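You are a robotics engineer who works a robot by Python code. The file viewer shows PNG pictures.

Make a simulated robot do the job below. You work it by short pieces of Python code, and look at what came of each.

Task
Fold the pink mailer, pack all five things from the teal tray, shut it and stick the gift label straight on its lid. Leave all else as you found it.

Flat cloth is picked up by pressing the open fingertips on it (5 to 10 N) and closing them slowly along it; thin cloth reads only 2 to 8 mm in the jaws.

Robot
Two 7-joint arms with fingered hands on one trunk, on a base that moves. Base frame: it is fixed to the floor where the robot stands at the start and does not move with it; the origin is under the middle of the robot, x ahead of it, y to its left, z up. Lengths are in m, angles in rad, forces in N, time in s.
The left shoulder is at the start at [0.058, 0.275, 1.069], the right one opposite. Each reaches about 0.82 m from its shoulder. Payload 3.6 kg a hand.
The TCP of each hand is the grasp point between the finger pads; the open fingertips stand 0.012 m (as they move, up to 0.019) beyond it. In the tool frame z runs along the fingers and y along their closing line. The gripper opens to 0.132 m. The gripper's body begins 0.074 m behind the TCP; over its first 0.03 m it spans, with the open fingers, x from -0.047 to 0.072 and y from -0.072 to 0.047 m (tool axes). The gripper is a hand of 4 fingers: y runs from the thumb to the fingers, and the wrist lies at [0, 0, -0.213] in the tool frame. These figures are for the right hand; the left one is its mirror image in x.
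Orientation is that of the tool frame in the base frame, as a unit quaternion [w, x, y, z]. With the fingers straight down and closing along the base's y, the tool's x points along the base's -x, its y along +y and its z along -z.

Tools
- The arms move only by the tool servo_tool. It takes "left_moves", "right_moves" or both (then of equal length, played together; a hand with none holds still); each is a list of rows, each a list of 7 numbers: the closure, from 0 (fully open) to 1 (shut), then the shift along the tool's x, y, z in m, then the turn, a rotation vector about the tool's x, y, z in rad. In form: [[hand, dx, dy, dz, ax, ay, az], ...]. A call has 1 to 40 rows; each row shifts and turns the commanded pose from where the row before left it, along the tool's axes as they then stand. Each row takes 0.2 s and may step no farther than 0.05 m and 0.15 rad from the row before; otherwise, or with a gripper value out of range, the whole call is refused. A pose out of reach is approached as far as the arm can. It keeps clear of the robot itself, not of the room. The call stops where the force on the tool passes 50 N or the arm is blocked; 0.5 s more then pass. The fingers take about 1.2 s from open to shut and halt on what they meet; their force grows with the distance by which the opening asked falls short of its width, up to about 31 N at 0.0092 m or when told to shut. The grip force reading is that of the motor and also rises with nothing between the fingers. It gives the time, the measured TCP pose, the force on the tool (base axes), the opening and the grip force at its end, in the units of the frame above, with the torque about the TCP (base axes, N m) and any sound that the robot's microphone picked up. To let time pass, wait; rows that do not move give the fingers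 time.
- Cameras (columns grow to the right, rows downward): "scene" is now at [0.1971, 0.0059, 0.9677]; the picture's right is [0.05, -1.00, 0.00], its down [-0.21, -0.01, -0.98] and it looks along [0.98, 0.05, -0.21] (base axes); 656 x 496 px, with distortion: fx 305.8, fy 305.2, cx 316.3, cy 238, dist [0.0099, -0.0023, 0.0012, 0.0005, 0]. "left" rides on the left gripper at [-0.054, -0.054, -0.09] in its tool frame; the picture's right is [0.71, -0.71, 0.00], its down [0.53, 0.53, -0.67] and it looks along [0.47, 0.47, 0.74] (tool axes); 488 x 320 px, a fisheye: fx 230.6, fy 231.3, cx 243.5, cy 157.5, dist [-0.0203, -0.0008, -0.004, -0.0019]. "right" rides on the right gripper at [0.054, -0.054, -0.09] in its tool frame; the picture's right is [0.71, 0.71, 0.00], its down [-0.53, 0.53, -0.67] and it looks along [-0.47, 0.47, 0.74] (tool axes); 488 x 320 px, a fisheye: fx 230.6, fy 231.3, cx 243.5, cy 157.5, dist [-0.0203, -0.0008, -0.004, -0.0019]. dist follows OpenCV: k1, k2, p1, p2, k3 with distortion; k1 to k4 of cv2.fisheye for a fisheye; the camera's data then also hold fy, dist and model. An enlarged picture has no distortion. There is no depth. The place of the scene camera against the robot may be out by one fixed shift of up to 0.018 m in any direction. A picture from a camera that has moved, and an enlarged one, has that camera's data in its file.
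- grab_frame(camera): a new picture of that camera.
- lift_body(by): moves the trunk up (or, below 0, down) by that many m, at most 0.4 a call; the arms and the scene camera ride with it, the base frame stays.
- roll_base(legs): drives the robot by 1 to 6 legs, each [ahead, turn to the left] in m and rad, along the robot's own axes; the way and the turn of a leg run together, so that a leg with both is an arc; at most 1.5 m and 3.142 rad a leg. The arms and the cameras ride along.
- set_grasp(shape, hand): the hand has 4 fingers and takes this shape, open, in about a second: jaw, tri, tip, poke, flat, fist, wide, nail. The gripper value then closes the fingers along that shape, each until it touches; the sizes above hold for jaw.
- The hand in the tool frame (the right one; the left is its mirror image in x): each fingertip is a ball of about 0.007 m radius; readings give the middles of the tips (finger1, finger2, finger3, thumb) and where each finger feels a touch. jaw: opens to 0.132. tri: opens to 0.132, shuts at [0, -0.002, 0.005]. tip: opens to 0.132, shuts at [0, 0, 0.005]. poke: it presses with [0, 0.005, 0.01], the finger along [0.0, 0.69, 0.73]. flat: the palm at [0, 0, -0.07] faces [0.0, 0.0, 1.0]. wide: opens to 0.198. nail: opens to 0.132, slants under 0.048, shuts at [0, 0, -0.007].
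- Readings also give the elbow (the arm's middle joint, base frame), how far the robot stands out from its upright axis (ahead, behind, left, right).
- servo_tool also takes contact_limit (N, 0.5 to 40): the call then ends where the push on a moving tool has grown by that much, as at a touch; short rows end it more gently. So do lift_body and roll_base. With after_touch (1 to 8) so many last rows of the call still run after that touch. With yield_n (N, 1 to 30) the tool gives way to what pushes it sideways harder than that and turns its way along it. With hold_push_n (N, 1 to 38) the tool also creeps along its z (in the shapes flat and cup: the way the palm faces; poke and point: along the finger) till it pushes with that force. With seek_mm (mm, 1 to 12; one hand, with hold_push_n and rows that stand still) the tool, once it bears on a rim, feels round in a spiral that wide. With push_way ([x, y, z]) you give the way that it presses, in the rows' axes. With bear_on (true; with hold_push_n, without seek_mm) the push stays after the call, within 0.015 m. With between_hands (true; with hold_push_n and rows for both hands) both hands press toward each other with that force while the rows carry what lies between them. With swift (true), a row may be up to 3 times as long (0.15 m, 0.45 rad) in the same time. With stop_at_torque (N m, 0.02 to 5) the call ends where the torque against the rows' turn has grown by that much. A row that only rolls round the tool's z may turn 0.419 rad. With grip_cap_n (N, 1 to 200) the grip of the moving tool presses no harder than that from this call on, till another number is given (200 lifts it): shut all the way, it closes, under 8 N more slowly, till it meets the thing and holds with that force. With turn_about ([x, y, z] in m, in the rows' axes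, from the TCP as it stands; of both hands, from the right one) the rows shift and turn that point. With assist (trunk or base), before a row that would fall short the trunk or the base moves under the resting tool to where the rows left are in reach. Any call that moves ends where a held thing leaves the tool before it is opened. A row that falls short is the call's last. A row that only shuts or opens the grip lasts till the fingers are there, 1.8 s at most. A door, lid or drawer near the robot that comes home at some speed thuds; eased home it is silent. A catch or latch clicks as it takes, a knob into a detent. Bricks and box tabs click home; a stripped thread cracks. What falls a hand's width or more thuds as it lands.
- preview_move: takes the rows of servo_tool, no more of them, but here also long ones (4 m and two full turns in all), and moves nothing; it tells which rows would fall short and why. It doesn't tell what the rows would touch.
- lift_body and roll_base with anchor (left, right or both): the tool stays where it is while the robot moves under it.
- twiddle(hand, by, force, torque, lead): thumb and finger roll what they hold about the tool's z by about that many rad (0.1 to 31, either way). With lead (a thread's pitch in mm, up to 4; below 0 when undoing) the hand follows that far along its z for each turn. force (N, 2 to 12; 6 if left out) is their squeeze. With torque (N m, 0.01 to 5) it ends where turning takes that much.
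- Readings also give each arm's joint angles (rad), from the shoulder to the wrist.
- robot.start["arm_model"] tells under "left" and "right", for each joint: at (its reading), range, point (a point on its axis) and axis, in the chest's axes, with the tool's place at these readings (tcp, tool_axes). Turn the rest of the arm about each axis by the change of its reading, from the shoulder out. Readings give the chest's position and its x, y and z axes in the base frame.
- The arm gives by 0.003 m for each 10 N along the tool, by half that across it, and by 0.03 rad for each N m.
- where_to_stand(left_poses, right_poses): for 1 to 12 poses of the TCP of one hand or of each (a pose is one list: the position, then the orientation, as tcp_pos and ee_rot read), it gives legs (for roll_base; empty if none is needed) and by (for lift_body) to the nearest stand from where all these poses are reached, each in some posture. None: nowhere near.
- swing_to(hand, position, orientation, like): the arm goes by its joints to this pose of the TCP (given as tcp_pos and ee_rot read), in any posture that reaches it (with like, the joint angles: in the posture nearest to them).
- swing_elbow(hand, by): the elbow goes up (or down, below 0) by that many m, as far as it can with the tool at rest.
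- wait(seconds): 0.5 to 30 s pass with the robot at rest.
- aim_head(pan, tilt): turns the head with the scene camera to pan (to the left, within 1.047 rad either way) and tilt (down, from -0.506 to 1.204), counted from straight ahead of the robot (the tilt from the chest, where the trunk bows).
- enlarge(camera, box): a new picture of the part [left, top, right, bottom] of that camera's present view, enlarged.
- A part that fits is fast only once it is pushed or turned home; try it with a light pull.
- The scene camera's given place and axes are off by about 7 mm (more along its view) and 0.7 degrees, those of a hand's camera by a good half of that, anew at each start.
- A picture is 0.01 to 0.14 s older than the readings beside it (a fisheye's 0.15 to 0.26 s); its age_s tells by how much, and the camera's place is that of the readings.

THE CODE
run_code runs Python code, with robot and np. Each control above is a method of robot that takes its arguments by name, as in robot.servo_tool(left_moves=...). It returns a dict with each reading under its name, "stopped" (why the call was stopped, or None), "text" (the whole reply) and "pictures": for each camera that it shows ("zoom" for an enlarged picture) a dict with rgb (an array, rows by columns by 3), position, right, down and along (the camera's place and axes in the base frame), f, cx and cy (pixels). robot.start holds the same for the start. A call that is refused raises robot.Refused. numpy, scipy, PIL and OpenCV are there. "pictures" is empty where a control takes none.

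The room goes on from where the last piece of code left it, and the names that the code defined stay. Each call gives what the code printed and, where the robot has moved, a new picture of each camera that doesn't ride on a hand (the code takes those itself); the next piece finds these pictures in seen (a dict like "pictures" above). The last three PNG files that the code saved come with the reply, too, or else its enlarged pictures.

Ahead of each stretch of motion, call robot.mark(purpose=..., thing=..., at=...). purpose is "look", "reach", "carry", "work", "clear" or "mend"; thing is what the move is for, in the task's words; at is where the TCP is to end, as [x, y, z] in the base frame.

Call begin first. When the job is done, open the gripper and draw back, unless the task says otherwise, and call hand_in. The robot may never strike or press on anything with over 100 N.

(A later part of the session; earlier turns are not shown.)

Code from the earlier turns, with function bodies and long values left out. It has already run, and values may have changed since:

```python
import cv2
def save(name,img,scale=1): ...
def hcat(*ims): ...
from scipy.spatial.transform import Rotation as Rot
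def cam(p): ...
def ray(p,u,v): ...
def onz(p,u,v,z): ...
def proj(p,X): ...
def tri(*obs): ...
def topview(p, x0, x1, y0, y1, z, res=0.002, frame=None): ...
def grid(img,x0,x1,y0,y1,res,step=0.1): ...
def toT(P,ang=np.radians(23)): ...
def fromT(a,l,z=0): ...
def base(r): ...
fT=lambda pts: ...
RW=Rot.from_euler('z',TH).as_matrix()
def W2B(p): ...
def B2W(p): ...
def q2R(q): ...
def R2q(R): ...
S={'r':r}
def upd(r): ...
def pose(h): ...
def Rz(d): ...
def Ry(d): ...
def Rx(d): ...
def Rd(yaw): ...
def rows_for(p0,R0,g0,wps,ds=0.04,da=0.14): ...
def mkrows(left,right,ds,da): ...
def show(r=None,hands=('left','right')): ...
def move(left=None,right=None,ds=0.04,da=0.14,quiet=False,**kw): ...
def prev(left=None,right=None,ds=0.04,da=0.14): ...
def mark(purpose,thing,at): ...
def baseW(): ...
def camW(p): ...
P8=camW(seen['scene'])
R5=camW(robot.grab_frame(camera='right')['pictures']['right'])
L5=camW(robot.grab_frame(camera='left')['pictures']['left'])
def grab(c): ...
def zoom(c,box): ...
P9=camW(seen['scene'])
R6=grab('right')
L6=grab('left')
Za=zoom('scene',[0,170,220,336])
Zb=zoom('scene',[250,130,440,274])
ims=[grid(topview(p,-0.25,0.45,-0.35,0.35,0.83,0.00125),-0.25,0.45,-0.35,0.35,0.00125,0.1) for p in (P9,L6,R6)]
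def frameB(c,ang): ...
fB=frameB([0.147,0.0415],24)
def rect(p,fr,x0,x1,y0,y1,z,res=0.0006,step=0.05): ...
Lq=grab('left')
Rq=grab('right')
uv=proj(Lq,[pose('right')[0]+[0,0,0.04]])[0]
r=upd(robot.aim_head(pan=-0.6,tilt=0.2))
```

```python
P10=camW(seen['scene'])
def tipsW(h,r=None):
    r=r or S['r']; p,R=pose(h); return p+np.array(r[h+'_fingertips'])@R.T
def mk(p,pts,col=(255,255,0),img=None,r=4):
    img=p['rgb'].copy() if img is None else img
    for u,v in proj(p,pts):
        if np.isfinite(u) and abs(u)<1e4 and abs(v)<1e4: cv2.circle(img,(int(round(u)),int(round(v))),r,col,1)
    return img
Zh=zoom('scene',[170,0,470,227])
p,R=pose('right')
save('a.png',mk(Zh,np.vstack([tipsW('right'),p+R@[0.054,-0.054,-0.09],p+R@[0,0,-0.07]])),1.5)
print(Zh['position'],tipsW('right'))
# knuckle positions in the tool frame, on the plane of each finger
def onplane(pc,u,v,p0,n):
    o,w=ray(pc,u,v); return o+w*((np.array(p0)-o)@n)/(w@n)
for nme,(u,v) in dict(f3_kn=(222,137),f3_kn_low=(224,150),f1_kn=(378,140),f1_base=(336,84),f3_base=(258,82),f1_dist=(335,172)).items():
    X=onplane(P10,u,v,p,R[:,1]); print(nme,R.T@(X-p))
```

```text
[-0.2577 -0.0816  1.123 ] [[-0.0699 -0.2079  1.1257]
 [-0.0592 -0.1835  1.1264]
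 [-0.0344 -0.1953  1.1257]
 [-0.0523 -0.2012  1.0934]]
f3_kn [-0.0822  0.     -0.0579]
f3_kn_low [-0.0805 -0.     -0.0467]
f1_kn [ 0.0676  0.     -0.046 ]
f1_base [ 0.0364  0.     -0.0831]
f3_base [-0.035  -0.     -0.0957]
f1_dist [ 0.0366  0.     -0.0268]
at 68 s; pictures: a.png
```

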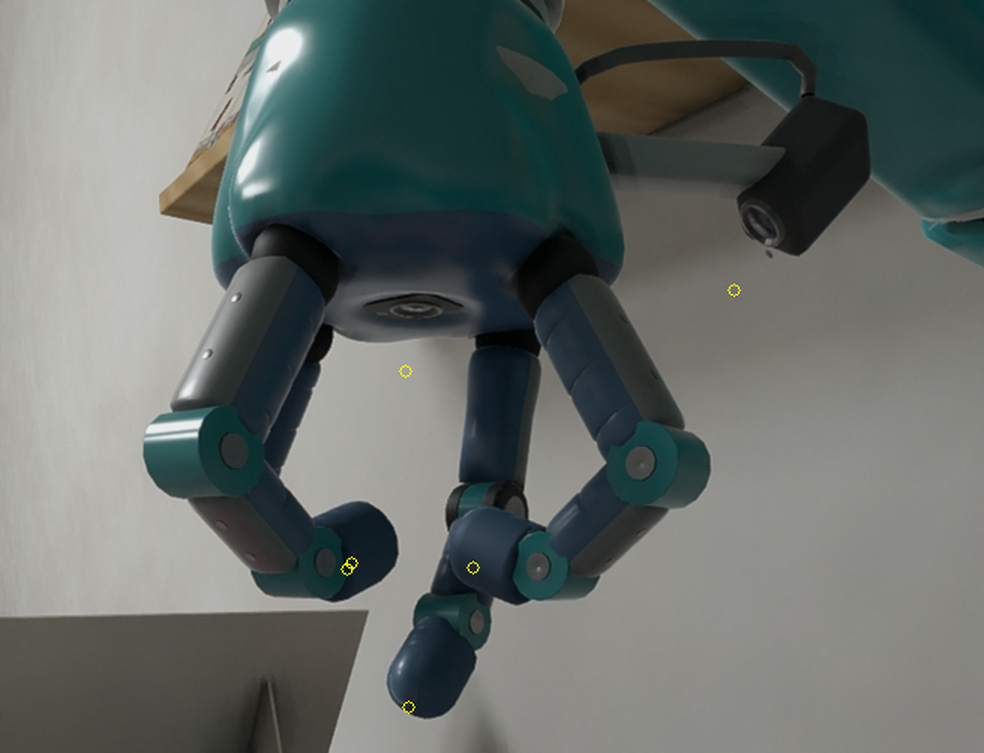

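```python
AM=robot.start['arm_model']
def chestW(r=None):
    r=r or S['r']; return B2W(r['chest position']), RW.T@np.array(r['chest axes']).T
def fk(h,q,ch=None):
    m=AM[h]; c,Rc=ch or chestW()
    R=np.eye(3); t=np.zeros(3); pts=[];axs=[]
    for i in range(7):
        a=np.array(m['axis'][i]);a=a/np.linalg.norm(a); p=np.array(m['point'][i])
        pts.append(R@p+t); axs.append(R@a)
        Ri=Rot.from_rotvec(a*(q[i]-m['at'][i])).as_matrix()
        t=R@(p-Ri@p)+t; R=R@Ri
    tcp=R@np.array(m['tcp'])+t; Rt_=R@np.array(m['tool_axes']).T
    return c+Rc@tcp, Rc@Rt_, np.array(pts)@Rc.T+c, np.array(axs)@Rc.T
for h in('left','right'):
    p,R,pts,ax=fk(h,S['r'][h+'_joint angles']); print(h,p-pose(h)[0],np.abs(R-pose(h)[1]).max(),pts[3]-B2W(S['r'][h+'_elbow']),pts[1],pts[5])
def ikstep(h,q,p1,R1_,ch=None):
    q=np.array(q,float); lo,hi=np.array(AM[h]['range']).T
    for it in range(30):
        p,R,pts,ax=fk(h,q,ch)
        e=np.r_[p1-p,0.3*Rot.from_matrix(R1_@R.T).as_rotvec()]
        if np.linalg.norm(e)<3e-4: break
        J=np.vstack([np.cross(ax,p-pts).T,0.3*ax.T])
        for k in range(3):
            dq=J.T@np.linalg.solve(J@J.T+1e-4*np.eye(6),e)
            bad=((q+dq>hi)&(q>=hi-1e-6))|((q+dq<lo)&(q<=lo+1e-6))
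            if not bad.any(): break
            J[:,bad]=0
        q=np.clip(q+np.clip(dq,-0.2,0.2),lo,hi)
    return q,np.linalg.norm(e)
def sim(h,wps,q=None,start=None,ch=None,verbose=True):
    q=np.array(S['r'][h+'_joint angles'] if q is None else q); p,R=start or pose(h)
    for w in wps:
        rows=rows_for(p,R,0,[w]); ymin=9;emax=0
        for row in rows:
            p=p+R@np.array(row[1:4]); R=R@Rot.from_rotvec(row[4:]).as_matrix()
            q,e=ikstep(h,q,p,R,ch); pts=fk(h,q,ch)[2]; ymin=min(ymin,pts[3][1]); emax=max(emax,e)
        if verbose: print(h,'elbow',pts[3].round(2),'wrist',pts[5].round(2),'min elbow y %.2f err %.3f'%(ymin,emax),q.round(2))
    return q
def Rt(d,t,yaw):
    d=np.radians(d); return Rot.from_rotvec(np.radians(t)*np.array([np.sin(d),-np.cos(d),0])).as_matrix()@Rd(yaw)
BL={'c':np.array([0.147,0.0415]),'a':24.0,'z':0.831}
def bw(u,v,h=0): return Rz(BL['a'])@np.array([u,v,0])+np.array([*BL['c'],BL['z']+h])
Lw=[(bw(0.035,0.07,0.06),Rd(24),0.6),(bw(0.035,0.07,0.012),Rd(24))]
sim('left',Lw); prev(left=Lw)
def at(tip,R,off): return np.array(tip)-R@np.array(off)
F3W=[-0.105,0,-0.019]
Ra=Rt(35,45,35)
Rw=[(at(bw(-0.42,-0.14,0.10),Ra,F3W),Ra),(at(bw(-0.40,-0.12,-0.025),Ra,F3W),Ra),(at(bw(-0.28,-0.075,-0.02),Ra,F3W),Ra)]
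print([w[0] for w in Rw])
sim('right',Rw); _=prev(right=Rw)
```

```text
left [-0.0016 -0.      0.0013] 0.0008162547598994348 [ 0.0008 -0.0009 -0.0013] [-0.39    0.2596  1.2236] [-0.0561  0.1884  1.3139]
right [-0.0007 -0.0009  0.0014] 0.0018276511615398958 [-0.0043  0.0005 -0.0004] [-0.3903 -0.2935  1.2132] [-0.0535 -0.2025  1.3129]
left elbow [-0.08  0.28  1.18] wrist [0.15 0.12 1.1 ] min elbow y 0.28 err 0.000 [ 1.45  0.42 -1.53  0.86 -1.47  1.3  -0.44]
left elbow [-0.08  0.26  1.15] wrist [0.15 0.12 1.06] min elbow y 0.26 err 0.000 [ 1.38  0.34 -1.54  0.74 -1.49  1.24 -0.5 ]
19 rows: every row is in reach
left fingertips at the last pose, as now bent (base frame): [[1.065, 0.14, 0.837], [1.169, 0.143, 0.837], [1.165, 0.246, 0.837], [1.062, 0.243, 0.837]]
[array([-0.2296, -0.2921,  0.8433]), array([-0.2194, -0.2657,  0.7183]), array([-0.1281, -0.1758,  0.7233])]
right elbow [-0.64 -0.42  1.01] wrist [-0.35 -0.38  0.99] min elbow y -0.52 err 0.059 [-0.85  0.49 -0.    2.51 -2.32  0.89  0.99]
right elbow [-0.61 -0.39  0.97] wrist [-0.34 -0.35  0.87] min elbow y -0.41 err 0.000 [-0.72  0.38 -0.21  2.1  -2.39  0.65  0.79]
right elbow [-0.54 -0.3   0.91] wrist [-0.25 -0.26  0.87] min elbow y -0.37 err 0.000 [-0.47  0.07 -0.28  2.02 -2.74  0.86  0.94]
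17 rows: right hand would fall short: row 4, 5, 6, 7, 8, 9, 10, 11, 12, 13 (row 4: joint 4, 6 at its end (1 is at the shoulder); short by 0.037 m and 0.087 rad; another posture of the arm reaches the last pose; with assist the robot looks for a place from which the rows are in reach)
right fingertips at the last pose, as now bent (base frame): [[1.273, 0.601, 0.729], [1.282, 0.58, 0.742], [1.259, 0.579, 0.756], [1.254, 0.571, 0.72]]
at 68 s; pictures: scene
```

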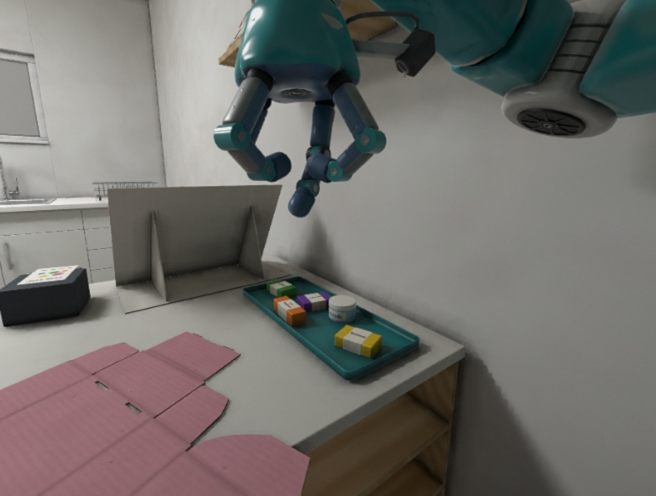

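```python
L_,D_,H_,ST,HI,LID,TK=0.232,0.153,0.073,0.008,0.071,0.146,0.065
def T_(R=np.eye(3),t=(0,0,0)):
    M=np.eye(4);M[:3,:3]=R;M[:3,3]=t;return M
# each panel: local x = away from its hinge, y = along the hinge, z = inside normal
def hinge(P,xy,dirdeg,ang): return P@T_(Rz(dirdeg),(xy[0],xy[1],0))@T_(Ry(-ang))
def rectp(l,w): return np.array([[0,-w/2],[l,-w/2],[l,w/2],[0,w/2]])
A=dict(front=0,back=0,lid=0,tuck=0,dL=0,dR=0,eFL=0,eFR=0,eBL=0,eBR=0,oL=0,sL=0,iL=0,oR=0,sR=0,iR=0)
def panels(A_=None,BL_=None,**kw):
    a=dict(A_ or A); a.update(kw); b=BL_ or BL
    B=T_(Rz(b['a']),(*b['c'],b['z'])); out={}
    out['base']=(B,np.array([[-D_/2,-L_/2],[D_/2,-L_/2],[D_/2,L_/2],[-D_/2,L_/2]]))
    F=hinge(B,(D_/2,0),0,a['front']); out['front']=(F,rectp(H_,L_))
    K=hinge(B,(-D_/2,0),180,a['back']); out['back']=(K,rectp(H_,L_))
    ear=np.array([[0,0.003],[0.070,0.003],[0.070,0.055],[0.046,0.068],[0,0.070]])
    # L/R are the blank's own +v / -v sides
    out['eFL']=(hinge(F,(0,L_/2),90,a['eFL']),ear*[1,-1]); out['eFR']=(hinge(F,(0,-L_/2),-90,a['eFR']),ear)
    out['eBR']=(hinge(K,(0,L_/2),90,a['eBR']),ear*[1,-1]); out['eBL']=(hinge(K,(0,-L_/2),-90,a['eBL']),ear)
    Ld=hinge(K,(H_,0),0,a['lid']); out['lid']=(Ld,rectp(LID,0.213))
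    out['tuck']=(hinge(Ld,(LID,0),0,a['tuck']),np.array([[0,-.102],[.048,-.102],[.060,-.097],[TK,-.085],[TK,.085],[.060,.097],[.048,.102],[0,.102]]))
    df=np.array([[0,0.002],[0.02,0.007],[0.036,0.022],[0.052,0.046],[0.061,0.064],[0.061,0.118],[0,0.139]])
    out['dR']=(hinge(Ld,(0,0.1065),90,a['dR']),df*[1,-1]); out['dL']=(hinge(Ld,(0,-0.1065),-90,a['dL']),df)
    for s,sg in(('L',1),('R',-1)):
        O=hinge(B,(0,sg*L_/2),90*sg,a['o'+s]); out['o'+s]=(O,rectp(H_+0.001,D_))
        St=hinge(O,(H_+0.001,0),0,a['s'+s]); out['s'+s]=(St,rectp(ST,0.144))
        out['i'+s]=(hinge(St,(ST,0),0,a['i'+s]),rectp(HI,0.142))
    return out
def poly3(P): M,xy=P; return np.c_[xy,np.zeros(len(xy))]@M[:3,:3].T+M[:3,3]
def overlay(p,pn=None,col=(255,255,0),img=None,only=None):
    pn=pn or panels(); img=p['rgb'].copy() if img is None else img
    for k,P in pn.items():
        if only and k not in only: continue
        X=poly3(P); X=np.vstack([np.linspace(X[i],X[(i+1)%len(X)],6) for i in range(len(X))])
        if (((X-p['position'])@p['along'])<0.01).any(): continue
        uv=proj(p,X)
        if np.abs(uv).max()<2e4: cv2.polylines(img,[np.round(uv*8).astype(np.int32)],True,col,1,cv2.LINE_AA,3)
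    return img
def hand_spheres(h,p,R,c,shape='jaw'):
    sx=1 if h=='right' else -1
    r0={'jaw':0.073,'wide':0.105}.get(shape,0.073); rho=r0+(0.007-r0)*c
    S_=[];N=[]
    for nm,d in (('f1',(sx,0)),('f2',(0,1)),('f3',(-sx,0)),('th',(0,-1))):
        rr_=rho
        if shape=='tip' and nm in('f1','f3'): rr_=0.096
        zt=min(0.005,-0.088+np.sqrt(max(0.1**2-(rr_-0.036)**2,0)))
        b=np.array([0.036,-0.088]);t=np.array([rr_,zt]); dd=np.linalg.norm(t-b); e=(t-b)/dd
        k=(b+t)/2+np.array([e[1],-e[0]])*0.85*np.sqrt(max(0.05**2-dd**2/4,0))
        for i,x in enumerate(np.vstack([np.linspace(b,k,5),np.linspace(k,t,6)[1:]])):
            S_.append([d[0]*x[0],d[1]*x[0],x[1],0.007 if i==9 else 0.008]);N.append(nm+('tip' if i==9 else ''))
    for z in(-0.1,-0.12,-0.14):
        for a_ in range(0,360,45): S_.append([0.026*np.cos(np.radians(a_)),0.026*np.sin(np.radians(a_)),z,0.022]);N.append('body')
    for z in(-0.17,-0.213): S_.append([0,0,z,0.045]);N.append('wrist')
    S_.append([sx*0.06,-0.06,-0.1,0.018]);N.append('cam');S_.append([sx*0.045,-0.045,-0.115,0.015]);N.append('cam')
    S_=np.array(S_); return S_[:,:3]@R.T+p,S_[:,3],N
def pdist(P,X):
    M,xy=P; Y=(X-M[:3,3])@M[:3,:3]; cont=xy.astype(np.float32).reshape(-1,1,2)*1000
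    d=np.array([max(0,-cv2.pointPolygonTest(cont,(float(y[0]*1000),float(y[1]*1000)),True))/1000 for y in Y])
    zz=Y[:,2]+0.001
    return np.hypot(d,zz)-0.001,np.sign(zz)
def boxdist(X,lo,hi): return np.linalg.norm(np.maximum(np.maximum(np.array(lo)-X,X-np.array(hi)),0),axis=1)
OBS={'table':([0,-0.59,0.0],[0.75,0.37,0.829]),'island':([0,0.39,0],[0.7,2,0.905]),'tray':([0.04,-0.54,0.8],[0.5,-0.345,0.85]),'wall':([-2,-1,0],[2,-0.61,3]),'card':([0.5,-0.53,0.8],[0.7,-0.08,1.09]),'disp':([0.52,-0.02,0.8],[0.66,0.12,0.91])}
def clear(h,p,R,c,pn=None,shape='jaw',thr=0.012):
    X,rad,N=hand_spheres(h,p,R,c,shape); out=[]
    for k,P in (pn or panels()).items():
        d,sg=pdist(P,X); d=d-rad; i=d.argmin()
        if d[i]<thr: out.append('%s%s/%s %.0f'%(k,'+' if sg[i]>0 else '-',N[i],d[i]*1000))
    for k,(lo,hi) in OBS.items():
        d=boxdist(X,lo,hi)-rad; i=d.argmin()
        if d[i]<thr: out.append('%s/%s %.0f'%(k,N[i],d[i]*1000))
    return out
def onpanel(P,x,y,n): M=P[0]; return M[:3,:3]@np.array([x,y,n])+M[:3,3]
def touch(h,P,x,y,R,c,side=-1,shape='jaw',gap=0.0):
    # TCP such that the nearest fingertip touches the panel's face at (x,y); side -1: outer face
    X,rad,N=hand_spheres(h,np.zeros(3),R,c,shape); n=P[0][:3,2]*side
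    idx=[i for i,k in enumerate(N) if k.endswith('tip')]; i=idx[int(np.argmin(X[idx]@n))]
    return onpanel(P,x,y,-0.001)+n*(0.008+gap)-X[i]
cA=0.55
plan=[]
for th,s,y,d,t,yaw in [(0,0.205,0.085,75,75,120),(15,0.205,0.08,75,75,120),(30,0.19,0.07,72,73,117),(45,0.16,0.055,65,70,110),(60,0.12,0.035,55,66,100),(75,0.08,0.015,45,62,90),(90,0.062,0.0,38,60,83),(103,0.06,0,38,60,83)]:
    pn=panels(back=th); R=Rt(d,t,yaw); p=touch('right',pn['back'],s,y,R,cA)
    plan.append((p,R,cA)); print(th,p,clear('right',p,R,cA,pn),'| L',clear('left',bw(0.035,0.07,0.012),Rd(24),0.6,pn))
p0,R0,_=plan[0]
pre=[(p0+[-0.035,-0.11,0.10],Rt(75,55,100),cA),(p0+[-0.02,-0.07,-0.008],R0,cA),(p0+[0,0,-0.008],R0,cA)]
for w in pre: print(w[0],clear('right',*w))
sim('right',pre+plan); _=prev(right=pre+plan)
save('a.png',hcat(overlay(P9),overlay(L6)),1.5)
```

```text
0 [-0.0535 -0.1685  0.7982] ['lid+/f3 -8', 'tuck+/f3 -8', 'dR+/th -8', 'table/cam -18'] | L ['base+/f1tip 0', 'front+/f1tip 3', 'oL+/f2tip 7', 'table/f1tip 2']
15 [-0.1014 -0.1486  0.8516] ['lid-/th -8', 'tuck+/th -6', 'dR+/th -1'] | L ['base+/f1tip 0', 'front+/f1tip 3', 'oL+/f2tip 7', 'table/f1tip 2']
30 [-0.0773 -0.1261  0.8949] ['lid+/th -8', 'tuck+/th -3', 'dR+/th -3'] | L ['base+/f1tip 0', 'front+/f1tip 3', 'oL+/f2tip 7', 'table/f1tip 2']
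45 [-0.0389 -0.0898  0.9151] ['lid-/th -3', 'tuck-/th 11', 'dR-/th 8'] | L ['base+/f1tip 0', 'front+/f1tip 3', 'oL+/f2tip 7', 'table/f1tip 2']
60 [-0.0005 -0.0467  0.9087] ['lid-/thtip -0'] | L ['base+/f1tip 0', 'front+/f1tip 3', 'oL+/f2tip 7', 'table/f1tip 2']
75 [ 0.0263 -0.0087  0.8854] ['back-/thtip 3', 'lid-/thtip 0'] | L ['base+/f1tip 0', 'front+/f1tip 3', 'oL+/f2tip 7', 'table/f1tip 2']
90 [0.0393 0.0165 0.873 ] ['back-/thtip 0', 'lid-/thtip 6'] | L ['base+/f1tip 0', 'front+/f1tip 3', 'oL+/f2tip 7', 'table/f1tip 2']
103 [0.0518 0.0221 0.8715] ['back-/thtip 0', 'lid-/thtip 7', 'table/f1tip 11'] | L ['base+/f1tip 0', 'front+/f1tip 3', 'oL+/f2tip 7', 'table/f1tip 2']
[-0.0885 -0.2785  0.8982] []
[-0.0735 -0.2385  0.7902] ['table/cam -1']
[-0.0535 -0.1685  0.7902] ['lid-/f3 -2', 'tuck-/f3 -6', 'dR+/th -7', 'table/cam -18']
right elbow [-0.38 -0.59  1.09] wrist [-0.13 -0.45  1.02] min elbow y -0.60 err 0.000 [ 0.05  1.25 -0.45  2.05 -1.19  0.75 -0.02]
right elbow [-0.39 -0.49  0.95] wrist [-0.13 -0.44  0.85] min elbow y -0.57 err 0.000 [-0.01  0.7  -0.38  1.53 -1.03  1.   -0.98]
right elbow [-0.36 -0.46  0.94] wrist [-0.11 -0.37  0.85] min elbow y -0.48 err 0.000 [ 0.08  0.61 -0.49  1.55 -1.14  0.86 -0.88]
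right elbow [-0.36 -0.47  0.94] wrist [-0.11 -0.37  0.85] min elbow y -0.47 err 0.000 [ 0.08  0.62 -0.49  1.58 -1.14  0.85 -0.85]
right elbow [-0.4  -0.5   0.96] wrist [-0.15 -0.35  0.91] min elbow y -0.50 err 0.000 [-0.02  0.75 -0.53  1.92 -1.26  0.7  -0.62]
right elbow [-0.36 -0.51  0.98] wrist [-0.14 -0.32  0.96] min elbow y -0.51 err 0.000 [ 0.11  0.82 -0.62  2.05 -1.48  0.55 -0.24]
right elbow [-0.32 -0.49  0.96] wrist [-0.12 -0.27  0.99] min elbow y -0.51 err 0.000 [ 0.24  0.72 -0.67  2.09 -2.01  0.55  0.34]
right elbow [-0.31 -0.41  0.92] wrist [-0.11 -0.21  1.  ] min elbow y -0.45 err 0.000 [ 0.25  0.43 -0.62  2.02 -2.48  0.77  0.64]
right elbow [-0.31 -0.33  0.9 ] wrist [-0.11 -0.14  0.99] min elbow y -0.37 err 0.000 [ 0.25  0.17 -0.62  1.89 -2.84  0.87  0.78]
right elbow [-0.37 -0.23  0.9 ] wrist [-0.11 -0.11  0.96] min elbow y -0.23 err 0.092 [ 0.07 -0.19 -0.42  1.78 -2.86  1.    0.67]
right elbow [-0.37 -0.23  0.9 ] wrist [-0.11 -0.11  0.95] min elbow y -0.23 err 0.080 [ 0.07 -0.19 -0.42  1.72 -2.86  1.    0.67]
31 rows: every row is in reach
right fingertips at the last pose, as now bent (base frame): [[1.169, 0.354, 0.873], [1.193, 0.341, 0.873], [1.186, 0.33, 0.897], [1.164, 0.318, 0.869]]
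at 68 s; pictures: scene, a.png
```

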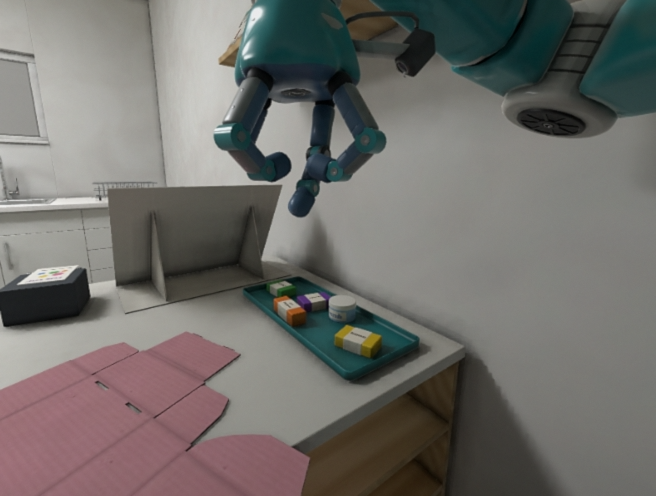

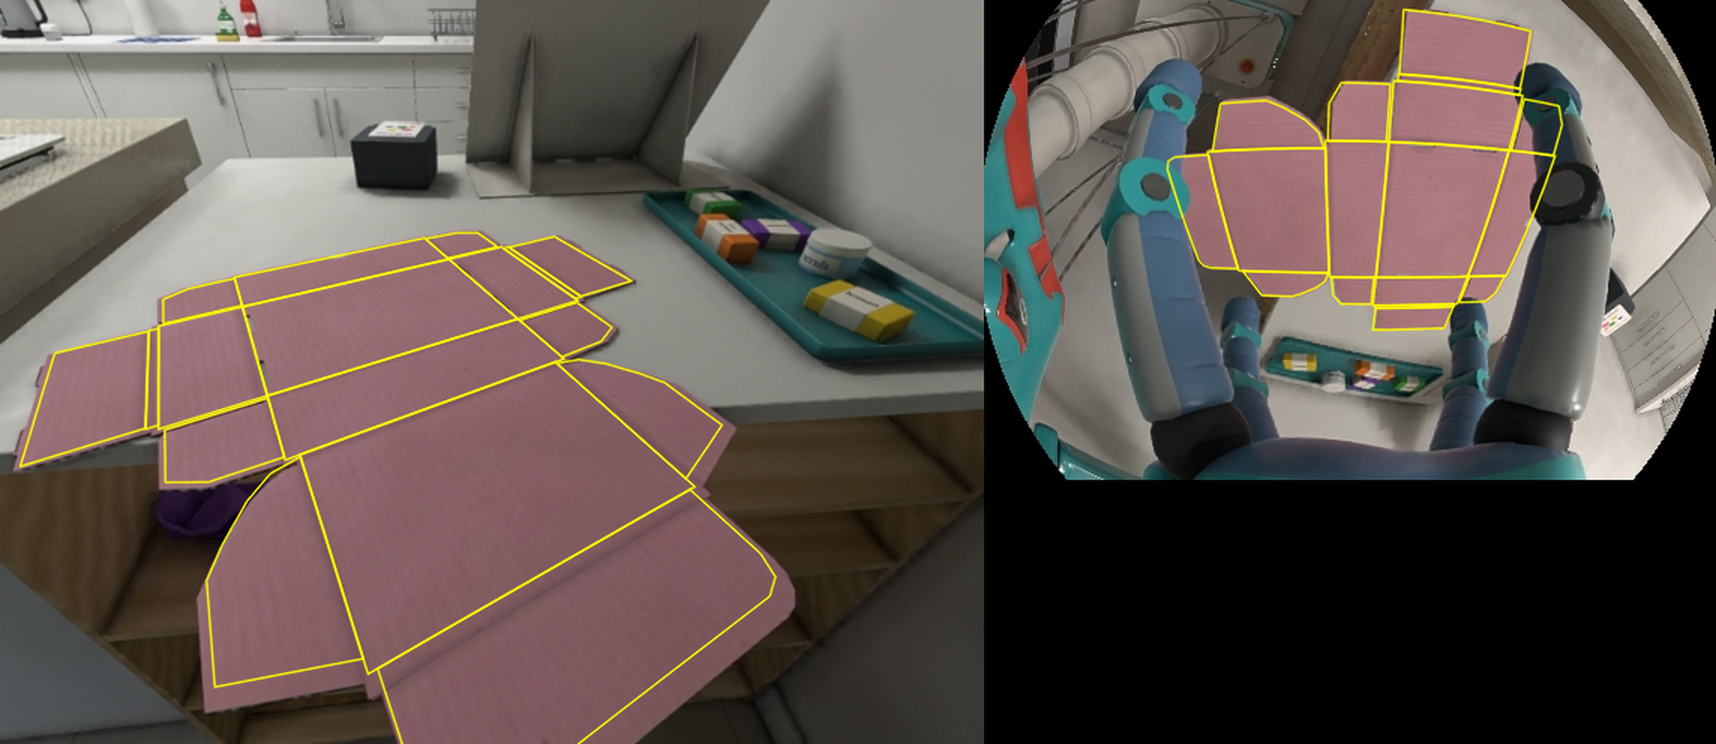

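```python
mark('reach','pink mailer',[-0.015,-0.115,1.10])
r=upd(robot.roll_base(legs=[[-0.09,0.8],[0.17,0],[0,-0.8]]))
show(); print(baseW(), r['stands out'])
r=upd(robot.set_grasp(shape='jaw',hand='right'))
r=upd(robot.aim_head(pan=-0.2,tilt=0.55))
```

```text
t 74.2 stopped: None
left p [-0.0101  0.2919  1.099 ] z [ 0. -0. -1.] y [-0.35 -0.94  0.  ] F [-0.3  0.5  0.1] gap 0.1318 gf 0.1 elb [-0.13  0.56  1.35] q [ 1.86  1.17 -1.52  2.09 -1.2   1.42  2.46]
right p [-0.0127 -0.0978  1.0978] z [ 0.  0. -1.] y [-0.34  0.94  0.  ] F [-0.5 -0.1  0.4] gap 0.0 gf 0.0 elb [-0.09 -0.36  1.21] q [ 1.31  0.91 -0.8   2.05 -1.44  1.92  2.62]
  > stops so far: 1
(np.float64(-0.39280861847808207), np.float64(0.0898888630157483), np.float64(-0.5633936609763737)) [0.457, 0.26, 0.536, 0.518]
at 76 s; pictures: scene
```

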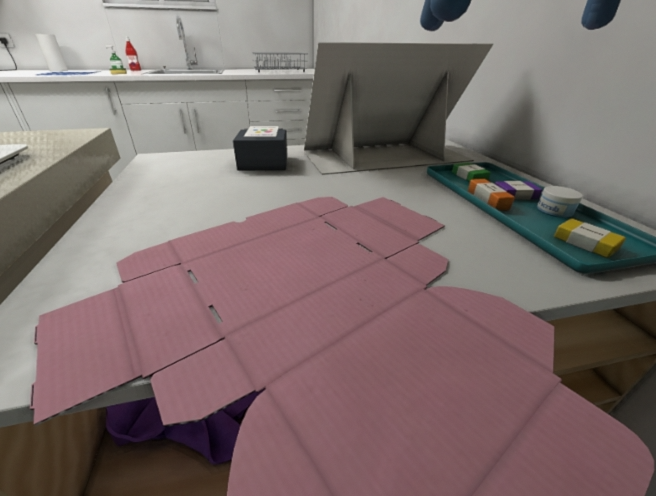

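```python
P11=camW(seen['scene']); R7=grab('right'); L7=grab('left')
def arm_clear(h,q,pn=None,thr=0.03):
    pts=fk(h,q)[2]; X=np.vstack([np.linspace(pts[3],pts[5],8),np.linspace(pts[1],pts[3],6)]); rad=np.r_[np.linspace(0.06,0.045,8),np.full(6,0.06)]; out=[]
    for k,P in (pn or panels()).items():
        d=(pdist(P,X)[0]-rad).min()
        if d<thr: out.append('%s/arm %.0f'%(k,d*1000))
    for k,(lo,hi) in OBS.items():
        d=(boxdist(X,lo,hi)-rad).min()
        if d<thr+0.02: out.append('%s/arm %.0f'%(k,d*1000))
    return out
hold=bw(0.03,0.07,0.012)
Lw=[(hold+[0,0,0.035],Rd(24),0.6)]
qL=sim('left',Lw+[(hold,Rd(24))]); prev(left=Lw+[(hold,Rd(24))])
for th in(60,90,103,115): print(th,arm_clear('left',qL,panels(back=th)),clear('left',hold,Rd(24),0.6,panels(back=th)))
def push_to(h,P_names,pn,p,R,c,n,shape='jaw'):
    # back the hand off along n until it just touches the named panels
    for it in range(60):
        X,rad,N=hand_spheres(h,p,R,c,shape); m=9
        for k in P_names:
            d,sg=pdist(pn[k],X); M,xy=pn[k]
            Y=(X-M[:3,3])@M[:3,:3]; inside=np.array([cv2.pointPolygonTest((xy*1000).astype(np.float32).reshape(-1,1,2),(float(y[0]*1000),float(y[1]*1000)),False)>=0 for y in Y])
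            side=np.sign(M[:3,2]@n); dd=np.where(inside&(sg!=side),-d,d)-rad; m=min(m,dd.min())
        if m>-0.0005: break
        p=p+n*min(0.003,-m)
    return p
plan=[]
for th,s,y,d,t,yaw in [(0,0.215,0.085,62,72,17),(15,0.21,0.08,62,72,17),(30,0.19,0.07,60,70,20),(45,0.16,0.055,58,66,25),(60,0.12,0.04,55,60,30),(75,0.08,0.03,50,55,35),(90,0.062,0.02,48,52,40),(103,0.06,0.02,48,52,40)]:
    pn=panels(back=th); R=Rt(d,t,yaw); p=touch('right',pn['back'],s,y,R,cA)
    p=push_to('right',['back','lid','tuck','dR'],pn,p,R,cA,-pn['back'][0][:3,2])
    plan.append((p,R,cA)); print(th,p,clear('right',p,R,cA,pn))
p0,R0,_=plan[0]
pre=[(p0+[-0.02,-0.085,0.12],Rt(62,60,17),cA),(p0+[-0.025,-0.085,-0.006],R0,cA),(p0+[0,0,-0.006],R0,cA)]
for w in pre: print(w[0],clear('right',*w))
sim('right',pre+plan); _=prev(right=pre+plan)
save('a.png',overlay(P11),1.5); save('b.png',hcat(overlay(L7),overlay(R7)),1.6)
```

```text
left elbow [-0.04  0.32  1.17] wrist [0.15 0.12 1.09] min elbow y 0.32 err 0.000 [ 1.48  0.23 -1.55  0.88 -1.49  1.28 -0.21]
left elbow [-0.05  0.31  1.15] wrist [0.15 0.12 1.06] min elbow y 0.31 err 0.000 [ 1.42  0.17 -1.57  0.79 -1.51  1.24 -0.25]
18 rows: every row is in reach
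left fingertips at the last pose, as now bent (base frame): [[1.069, 0.144, 0.837], [1.172, 0.148, 0.837], [1.169, 0.251, 0.837], [1.065, 0.247, 0.837]]
60 [] ['base+/f1tip 0', 'front+/f1tip 7', 'oL+/f2tip 7', 'table/f1tip 2']
90 [] ['base+/f1tip 0', 'front+/f1tip 7', 'oL+/f2tip 7', 'table/f1tip 2']
103 ['lid/arm 2', 'tuck/arm -10', 'dL/arm 7'] ['base+/f1tip 0', 'front+/f1tip 7', 'tuck+/wrist 8', 'oL+/f2tip 7', 'table/f1tip 2']
115 ['lid/arm -16', 'tuck/arm -44', 'dL/arm -2'] ['base+/f1tip 0', 'front+/f1tip 7', 'lid+/wrist -25', 'tuck+/wrist -44', 'dL+/wrist -4', 'oL+/f2tip 7', 'table/f1tip 2']
0 [-0.1136 -0.1538  0.7734] ['tuck-/f2 -0']
15 [-0.1098 -0.1466  0.841 ] ['lid-/f3 5', 'tuck-/f3 -0', 'dR-/f3 12']
30 [-0.0815 -0.1252  0.8839] ['lid-/f3 2', 'tuck-/f3 0', 'dR-/f3 8']
45 [-0.0383 -0.0935  0.9088] ['lid-/f3 0', 'tuck-/f3 9']
60 [ 0.0067 -0.062   0.9041] ['lid-/f3 -0']
75 [ 0.0395 -0.0416  0.8798] ['back-/f3tip 3', 'lid-/f3tip 0', 'table/f1tip 12']
90 [ 0.0556 -0.0277  0.8674] ['back-/f3tip -0', 'lid-/f3 4', 'table/f1tip -0']
103 [ 0.0682 -0.0221  0.8659] ['back-/f3tip 0', 'lid-/f3 7', 'table/f1tip -2']
[-0.1336 -0.2388  0.8934] []
[-0.1386 -0.2388  0.7674] []
[-0.1136 -0.1538  0.7674] ['tuck-/f2 6']
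right elbow [-0.48 -0.47  1.1 ] wrist [-0.22 -0.4   1.  ] min elbow y -0.50 err 0.000 [-0.62  1.15  0.04  2.15 -1.05  0.72  0.94]
right elbow [-0.48 -0.4   0.99] wrist [-0.23 -0.42  0.83] min elbow y -0.45 err 0.000 [-0.43  0.75 -0.12  1.62 -0.94  1.01  0.41]
right elbow [-0.46 -0.38  0.96] wrist [-0.21 -0.33  0.83] min elbow y -0.39 err 0.000 [-0.36  0.68 -0.28  1.75 -1.09  0.79  0.55]
right elbow [-0.46 -0.38  0.97] wrist [-0.21 -0.33  0.84] min elbow y -0.38 err 0.000 [-0.37  0.7  -0.28  1.77 -1.1   0.79  0.57]
right elbow [-0.47 -0.41  1.  ] wrist [-0.2  -0.33  0.91] min elbow y -0.41 err 0.000 [-0.4   0.83 -0.26  2.02 -1.15  0.67  0.8 ]
right elbow [-0.43 -0.44  1.02] wrist [-0.18 -0.3   0.96] min elbow y -0.44 err 0.000 [-0.28  0.96 -0.35  2.17 -1.35  0.49  1.09]
right elbow [-0.36 -0.45  1.02] wrist [-0.14 -0.26  1.  ] min elbow y -0.45 err 0.000 [-0.02  1.01 -0.5   2.23 -1.86  0.45  1.62]
right elbow [-0.31 -0.41  0.99] wrist [-0.1  -0.21  1.01] min elbow y -0.43 err 0.000 [ 0.16  0.85 -0.55  2.18 -2.18  0.68  1.82]
right elbow [-0.27 -0.38  0.97] wrist [-0.07 -0.18  1.  ] min elbow y -0.40 err 0.000 [ 0.27  0.73 -0.62  2.07 -2.39  0.8   1.83]
right elbow [-0.25 -0.37  0.97] wrist [-0.06 -0.15  1.  ] min elbow y -0.37 err 0.000 [ 0.34  0.67 -0.68  2.01 -2.47  0.85  1.79]
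right elbow [-0.24 -0.36  0.97] wrist [-0.04 -0.15  1.  ] min elbow y -0.36 err 0.000 [ 0.37  0.65 -0.69  1.96 -2.46  0.84  1.78]
28 rows: every row is in reach
right fingertips at the last pose, as now bent (base frame): [[1.159, 0.39, 0.804], [1.201, 0.323, 0.87], [1.111, 0.314, 0.918], [1.068, 0.382, 0.854]]
at 76 s; pictures: scene, a.png, b.png
```

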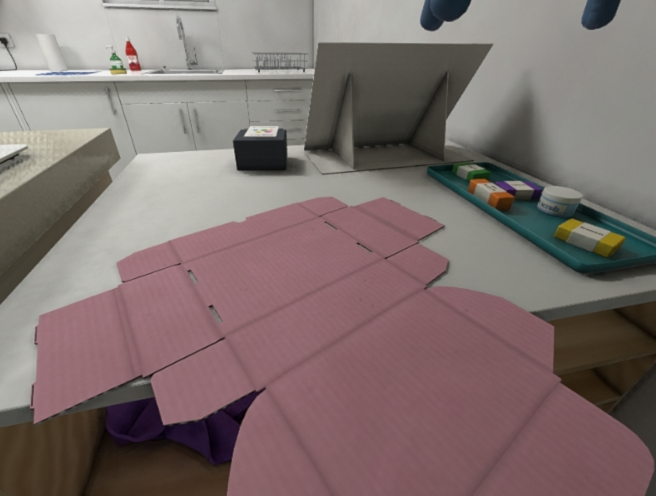

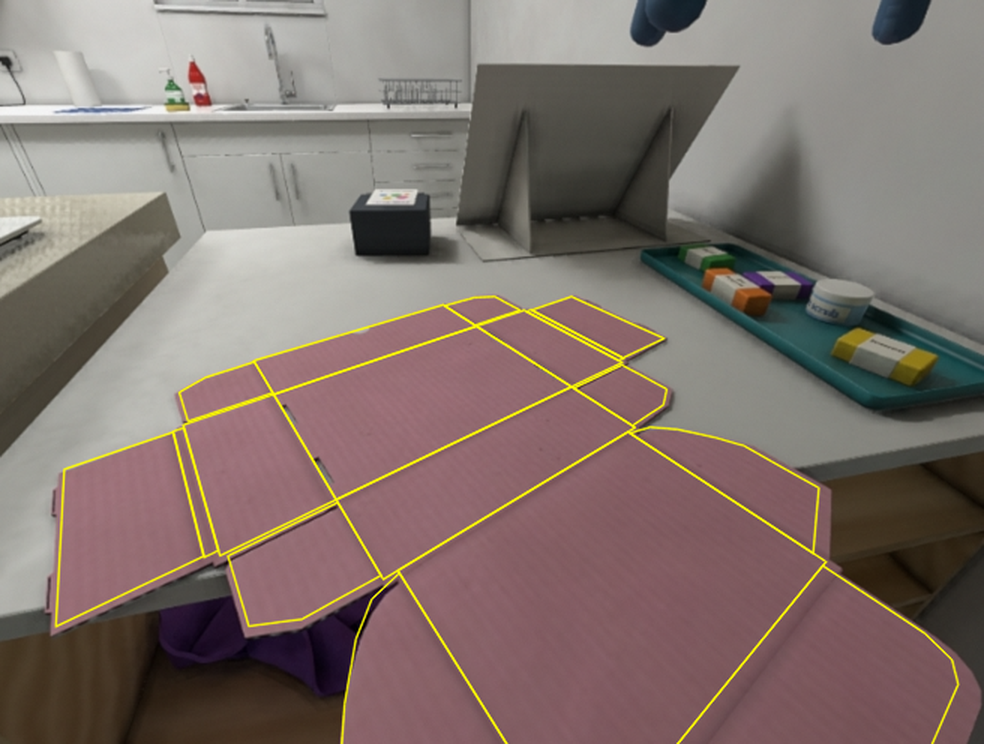

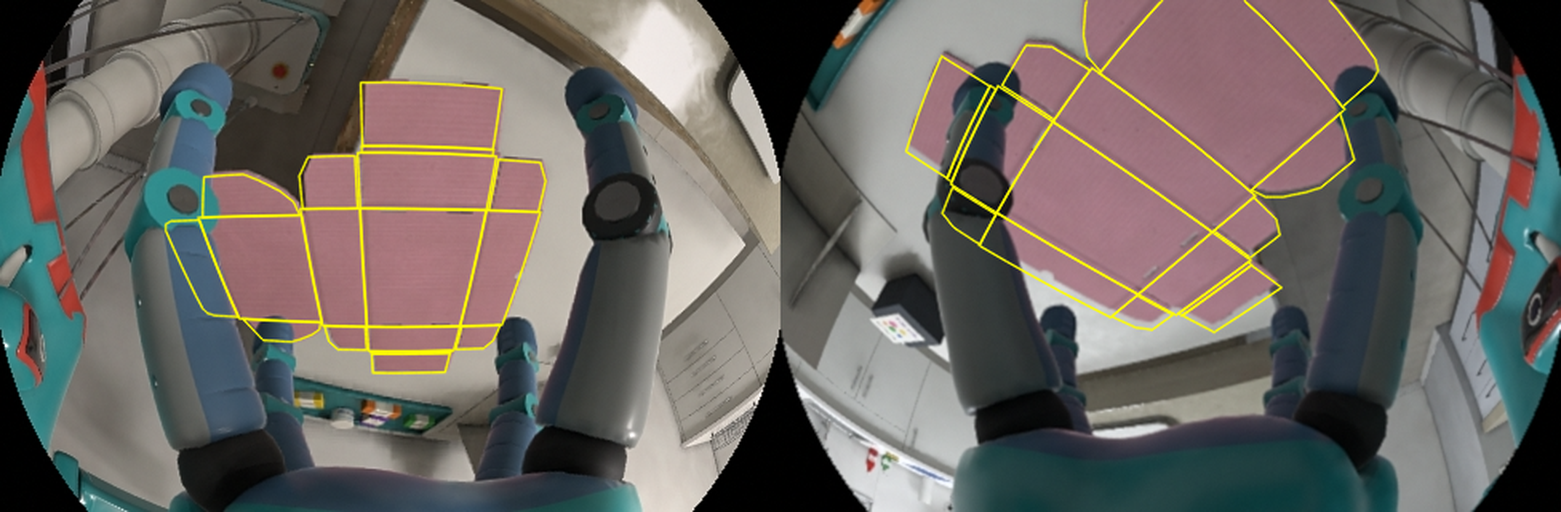

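```python
cA=0.75
plan=[]
for th,s,y,d,t,yaw in [(0,0.20,0.095,82,80,37),(15,0.195,0.09,80,78,37),(30,0.175,0.075,72,74,35),(45,0.145,0.055,62,68,30),(60,0.11,0.04,55,62,30),(75,0.075,0.03,50,58,35),(90,0.06,0.02,48,56,40),(103,0.06,0.02,48,56,40)]:
    pn=panels(back=th); R=Rt(d,t,yaw); p=touch('right',pn['back'],s,y,R,cA)
    p=push_to('right',['back','lid','tuck','dR'],pn,p,R,cA,-pn['back'][0][:3,2])
    plan.append((p,R,cA)); print(th,p,clear('right',p,R,cA,pn))
p0,R0,_=plan[0]
pre=[(p0+[-0.02,-0.075,0.14],Rt(70,60,30),cA),(p0+[-0.02,-0.075,-0.006],R0,cA),(p0+[0,0,-0.006],R0,cA)]
for w in pre: print(w[0],clear('right',*w))
sim('right',pre+plan); _=prev(right=pre+plan)
mark('reach','pink mailer: hold its base, get under its lid',hold)
r=move(left=[(hold+[0,0,0.025],Rd(24),0.6)],right=[pre[0]+(17,)])
print(r['left_fingertips'],r['right_fingertips'])
```

```text
0 [-0.0516 -0.1678  0.7826] ['lid-/f2 10', 'tuck-/f2 11', 'dR-/f3 0']
15 [-0.0818 -0.1567  0.8405] ['lid-/f3 6', 'tuck-/f2 11', 'dR-/f3 -0']
30 [-0.0594 -0.1302  0.879 ] ['lid-/f3 1', 'tuck-/f3 12', 'dR-/f3 0']
45 [-0.023  -0.0918  0.9036] ['lid-/f3 -0', 'dR-/f3 12']
60 [ 0.0188 -0.0582  0.9048] ['lid-/f3 -0']
75 [ 0.0485 -0.037   0.8845] ['back-/f3tip 0', 'lid-/f3tip 0']
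90 [ 0.0631 -0.0221  0.8745] ['back-/f3tip -0', 'lid-/f3 4']
103 [ 0.0757 -0.0165  0.875 ] ['back-/f3tip 0', 'lid-/f3 6']
[-0.0716 -0.2428  0.9226] []
[-0.0716 -0.2428  0.7766] []
[-0.0516 -0.1678  0.7766] ['dR-/f3 6']
right elbow [-0.41 -0.48  1.08] wrist [-0.13 -0.42  1.03] min elbow y -0.50 err 0.000 [-0.29  1.18 -0.03  2.   -1.02  0.93  0.93]
right elbow [-0.34 -0.4   0.97] wrist [-0.1  -0.45  0.81] min elbow y -0.46 err 0.000 [ 0.03  0.75 -0.28  1.13 -0.87  1.48  0.3 ]
right elbow [-0.34 -0.38  0.95] wrist [-0.08 -0.38  0.81] min elbow y -0.39 err 0.000 [ 0.05  0.67 -0.34  1.27 -0.94  1.3   0.4 ]
right elbow [-0.34 -0.38  0.95] wrist [-0.08 -0.38  0.82] min elbow y -0.38 err 0.000 [ 0.04  0.68 -0.34  1.3  -0.94  1.29  0.42]
right elbow [-0.39 -0.41  0.98] wrist [-0.12 -0.36  0.88] min elbow y -0.41 err 0.000 [-0.13  0.8  -0.28  1.69 -0.96  1.12  0.58]
right elbow [-0.39 -0.42  0.99] wrist [-0.12 -0.32  0.94] min elbow y -0.42 err 0.000 [-0.14  0.85 -0.28  1.94 -1.12  0.85  0.77]
right elbow [-0.35 -0.44  1.01] wrist [-0.12 -0.27  0.98] min elbow y -0.44 err 0.000 [ 0.02  0.96 -0.49  2.12 -1.58  0.5   1.3 ]
right elbow [-0.3  -0.41  0.99] wrist [-0.09 -0.21  1.  ] min elbow y -0.43 err 0.000 [ 0.18  0.83 -0.56  2.13 -2.15  0.64  1.78]
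right elbow [-0.27 -0.38  0.97] wrist [-0.07 -0.18  1.  ] min elbow y -0.39 err 0.000 [ 0.27  0.71 -0.62  2.05 -2.37  0.74  1.8 ]
right elbow [-0.25 -0.36  0.96] wrist [-0.06 -0.15  0.99] min elbow y -0.36 err 0.000 [ 0.33  0.66 -0.67  1.99 -2.47  0.77  1.77]
right elbow [-0.24 -0.36  0.96] wrist [-0.04 -0.15  0.99] min elbow y -0.36 err 0.000 [ 0.37  0.64 -0.67  1.95 -2.45  0.77  1.76]
27 rows: every row is in reach
right fingertips at the last pose, as now bent (base frame): [[1.153, 0.378, 0.811], [1.197, 0.315, 0.88], [1.108, 0.309, 0.93], [1.064, 0.373, 0.863]]
t 80.4 stopped: None
left p [0.1442 0.117  0.8695] z [-0.    0.01 -1.  ] y [-0.4   0.92  0.01] F [ 0.5 -0.2  0.1] gap 0.0528 gf 0.0 elb [-0.04  0.32  1.16] q [ 1.47  0.22 -1.55  0.89 -1.51  1.28 -0.21]
right p [-0.0716 -0.2429  0.9241] z [ 0.3   0.81 -0.5 ] y [-0.61  0.57  0.56] F [-0.3  0.2  0.5] gap 0.032 gf 0.0 elb [-0.38 -0.5   1.16] q [-0.24  1.46 -0.27  2.02 -0.68  0.7   0.68]
  > left joints allow a turn about the tool's z of: [2.793, -3.142]
  > right joints allow a turn about the tool's z of: [2.793, -4.014]
  > stops so far: 1
[[-0.0333, -0.0001, 0.0059], [0.0001, 0.0329, 0.0052], [0.0324, 0.0004, 0.0054], [-0.0005, -0.0329, 0.0052]] [[0.0197, 0.0, 0.0036], [-0.0005, 0.0196, 0.0037], [-0.0207, 0.0002, 0.0036], [-0.0009, -0.0219, 0.0045]]
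at 80 s; pictures: scene
```

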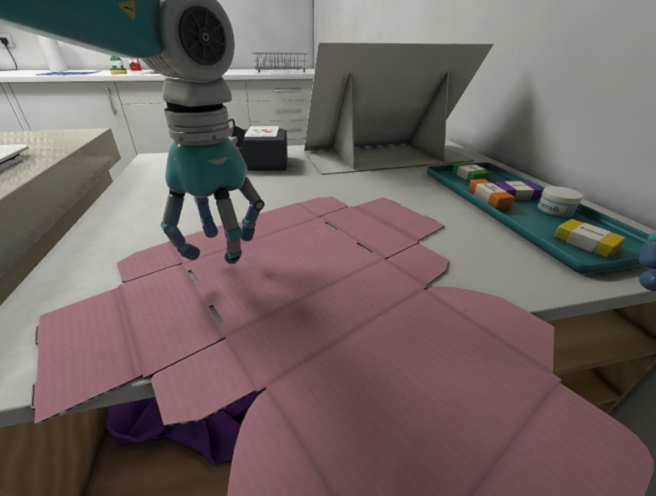

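```python
mark('work','hold the mailer base down',hold)
r=move(left=[(hold+[0,0,-0.012],Rd(24))],ds=0.005,contact_limit=3)
print(tipsW('left'))
r=upd(robot.servo_tool(left_moves=[[0.6,0,0,0,0,0,0]]*4,hold_push_n=8,bear_on=True)); show(r,('left',))
print(tipsW('left')); print(r['text'][-500:])
```

```text
t 82.6 stopped: stopped in row 8 (left hand): the force on the tool changed by as much as was asked; the commanded pose now lies on the row's line, as far along as the tool got
left p [0.1462 0.1171 0.8356] z [-0. -0. -1.] y [-0.41  0.91  0.  ] F [0.3 0.1 0.2] gap 0.0532 gf 0.0 elb [-0.05  0.31  1.14] q [ 1.41  0.17 -1.56  0.78 -1.52  1.23 -0.25]
  > left_touch: [-, [-0.0008, 0.0333, 0.0128], -, -]
  > left joints allow a turn about the tool's z of: [2.618, -3.142]
  > stops so far: 1
  > stopped in row 8 (left hand): the force on the tool changed by as much as was asked; the commanded pose now lies on the row's line, as far along as the tool got
[[0.1766 0.1305 0.8296]
 [0.1326 0.1471 0.8305]
 [0.1164 0.1042 0.8303]
 [0.16   0.0872 0.8303]]
t 83.6 stopped: None
left p [0.1462 0.1171 0.8355] z [-0. -0. -1.] y [-0.41  0.91  0.  ] F [-0.4  0.4  8.5] gap 0.0522 gf 0.0 elb [-0.05  0.31  1.14] q [ 1.41  0.16 -1.56  0.78 -1.52  1.23 -0.25]
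  > left_touch: [[-0.0321, 0.0004, 0.013], [-0.0007, 0.0333, 0.0128], [0.0319, 0.0004, 0.0126], -]
  > left joints allow a turn about the tool's z of: [2.618, -3.142]
  > stops so far: 1
[[0.1766 0.1305 0.8295]
 [0.1327 0.1471 0.8303]
 [0.1164 0.1042 0.8302]
 [0.16   0.0872 0.8303]]
27, 0.0054]]
right_joint angles: [-0.236, 1.459, -0.269, 2.019, -0.682, 0.705, 0.681]
right_elbow: [1.3648, 0.9737, 1.1545]
left joints allow a turn about the tool's z of: [2.618, -3.142]
trunk travel left (down, up): [-0.476, 0.2]
robot x, y, heading: [1.6035, 0.433, -2.75]
stands out: [0.638, 0.26, 0.348, 0.659]
chest position: [1.6011, 0.4303, 1.1998]
chest axes: [[-0.9238, -0.3825, -0.0146], [0.3826, -0.9239, 0.0001], [-0.0135, -0.0055, 0.9999]]
head pan, tilt: [-0.199, 0.55]
stops so far: 1
at 84 s; pictures: scene
```

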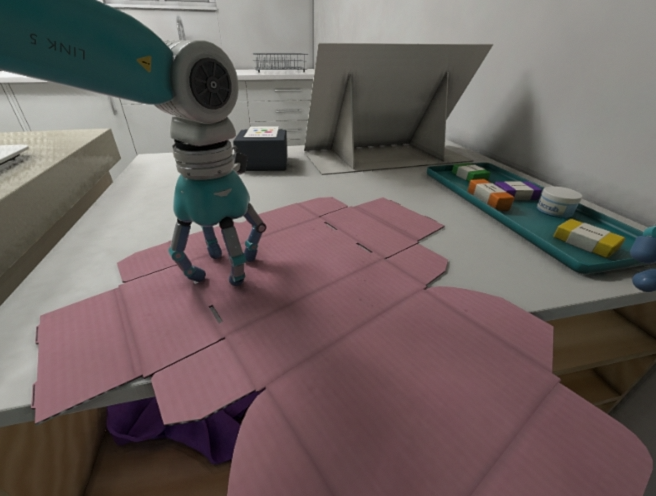

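```python
from scipy.optimize import least_squares
from scipy.ndimage import map_coordinates, gaussian_filter
P12=camW(seen['scene']); R8=grab('right')
ZT=0.823
def pinkness(rgb):
    f=rgb.astype(float); return ((f[...,0]-f[...,1])+1.0*(f[...,2]-f[...,1]))/(f.sum(2)/3+15)
def corr(p,x):
    q=dict(p); Rc=np.array([p['right'],p['down'],p['along']]).T
    q['position']=p['position']+Rc@x[:3]+(x[6:9] if len(x)>6 else 0)
    Rn=Rc@Rot.from_rotvec(x[3:6]).as_matrix(); q['right'],q['down'],q['along']=Rn.T; return q
views=[('scene',P9),('scene',P11),('scene',P10),('left',L6),('left',L7),('left',L5),('right',Rq),('right',R7),('right',R8),('right',R5),('scene',P8)]
# segments: axis, sign, param index, range along, outward sign
dims0=np.array([0.153,0.275,0.072,0.190,0.372,0.171,0.104])
segs=[('u',1,0,(-0.11,-0.02)),('u',1,0,(0.02,0.11)),('u',-1,4,(-0.08,0.08))]
for s in(1,-1):
    segs+=[('v',s,1,(-0.018,0.018)),('v',s,1,(0.06,0.068)),('v',s,1,(-0.068,-0.06)),('u',1,2,(s*0.21,s*0.265)),('u',-1,2,(s*0.21,s*0.265)),('v',s,3,(0.09,0.13)),('v',s,3,(-0.13,-0.09)),('v',s,5,(-0.27,-0.225)),('v',s,6,(-0.35,-0.315))]
SP=[(ax,sg,k,t) for ax,sg,k,(a,b) in segs for t in np.linspace(a,b,max(2,int(abs(b-a)/0.012)))]
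def unpack(x): return {'scene':x[:9],'left':x[9:15],'right':x[15:21]},x[21:24],x[24:]
def modelpts(bp,dm,off=0):
    P=np.array([[sg*(dm[k]+off),t,0] if ax=='u' else [t,sg*(dm[k]+off),0] for ax,sg,k,t in SP])
    return P@Rz(bp[2]).T+[bp[0],bp[1],ZT]
x=np.r_[np.zeros(21),0.15,0.041,24,dims0]; x[8]=-0.008
PK=[gaussian_filter(pinkness(p['rgb']),0.6) for _,p in views]
for it,win in enumerate([12,8,4,3]):
    C,bp,dm=unpack(x); obs=[]
    for (nm,p),pk in zip(views,PK):
        q=corr(p,C[nm]); X=modelpts(bp,dm); uv=proj(q,X); uo=proj(q,modelpts(bp,dm,0.002))
        tang=np.array([[0,1,0] if s[0]=='u' else [1,0,0] for s in SP])@Rz(bp[2]).T
        ut=proj(q,X+0.002*tang)-uv; n=np.c_[ut[:,1],-ut[:,0]]; n/=np.linalg.norm(n,axis=1)[:,None]; n*=np.sign(((uo-uv)*n).sum(1))[:,None]
        o=[]
        for i in range(len(SP)):
            if (X[i]-q['position'])@q['along']<0.05 or not(8<uv[i,0]<pk.shape[1]-8 and 8<uv[i,1]<pk.shape[0]-8): continue
            ts=np.arange(-win,win+0.01,0.25); pts=uv[i]+ts[:,None]*n[i]; val=map_coordinates(pk,[pts[:,1],pts[:,0]],order=1,mode='nearest')
            if val[:3].mean()<0.25 or val[-3:].mean()>0.17: continue
            col=p['rgb'][int(np.clip(pts[-1,1],0,pk.shape[0]-1)),int(np.clip(pts[-1,0],0,pk.shape[1]-1))].astype(float)
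            if col[2]>col[0]+8: continue
            mid=(val[:3].mean()+val[-3:].mean())/2; j=np.argmax(val<mid); tt=ts[j-1]+0.25*(val[j-1]-mid)/(val[j-1]-val[j])
            o.append((i,*(uv[i]+tt*n[i]),*n[i]))
        obs.append(np.array(o).reshape(-1,5))
    def res(x):
        C,bp,dm=unpack(x); X=modelpts(bp,dm); out=[]
        for (nm,p),o in zip(views,obs):
            if len(o): out.append(((proj(corr(p,C[nm]),X[o[:,0].astype(int)])-o[:,1:3])*o[:,3:5]).sum(1)/0.7)
        pr=np.r_[x[:3]/[0.004,0.004,0.007],x[3:6]/0.009,x[6:9]/0.008,x[9:12]/0.003,x[12:15]/0.005,x[15:18]/0.003,x[18:21]/0.005]
        return np.r_[np.concatenate(out),pr*2]
    so=least_squares(res,x,loss='soft_l1',x_scale='jac'); x=so.x
    print([len(o) for o in obs],np.sqrt(np.mean(so.fun**2)).round(2))
C,bp,dm=unpack(x); print(C,bp,dm,sep='\n')
Zf=corr(zoom('scene',[150,190,300,303]),C['scene'])
save('a.png',mk(Zf,tipsW('left'),r=20))
fB=frameB(bp[:2],bp[2]); save('b.png',rect(corr(P11,C['scene']),fB,-0.42,0.2,-0.3,0.3,ZT)); save('c.png',rect(corr(L6,C['left']),fB,-0.42,0.2,-0.3,0.3,ZT))
```

```text
[66, 52, 25, 42, 54, 35, 55, 43, 58, 30, 31] 1.75
[62, 53, 24, 46, 54, 35, 55, 48, 64, 44, 34] 1.2
[63, 53, 24, 42, 55, 36, 55, 49, 59, 51, 35] 0.63
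[63, 52, 24, 44, 55, 35, 55, 47, 59, 51, 35] 0.57
{'scene': array([ 0.0018, -0.0013,  0.0018, -0.0074,  0.0002, -0.0053,  0.0039,  0.0039, -0.0068]), 'left': array([-0.003 , -0.0052,  0.0006, -0.0022, -0.0049, -0.0073]), 'right': array([ 0.0017,  0.0008, -0.0034, -0.0092,  0.0027, -0.003 ])}
[ 0.1459  0.0412 24.3125]
[0.1498 0.2714 0.0727 0.1897 0.3662 0.1741 0.1055]
at 84 s; pictures: a.png, b.png, c.png
```

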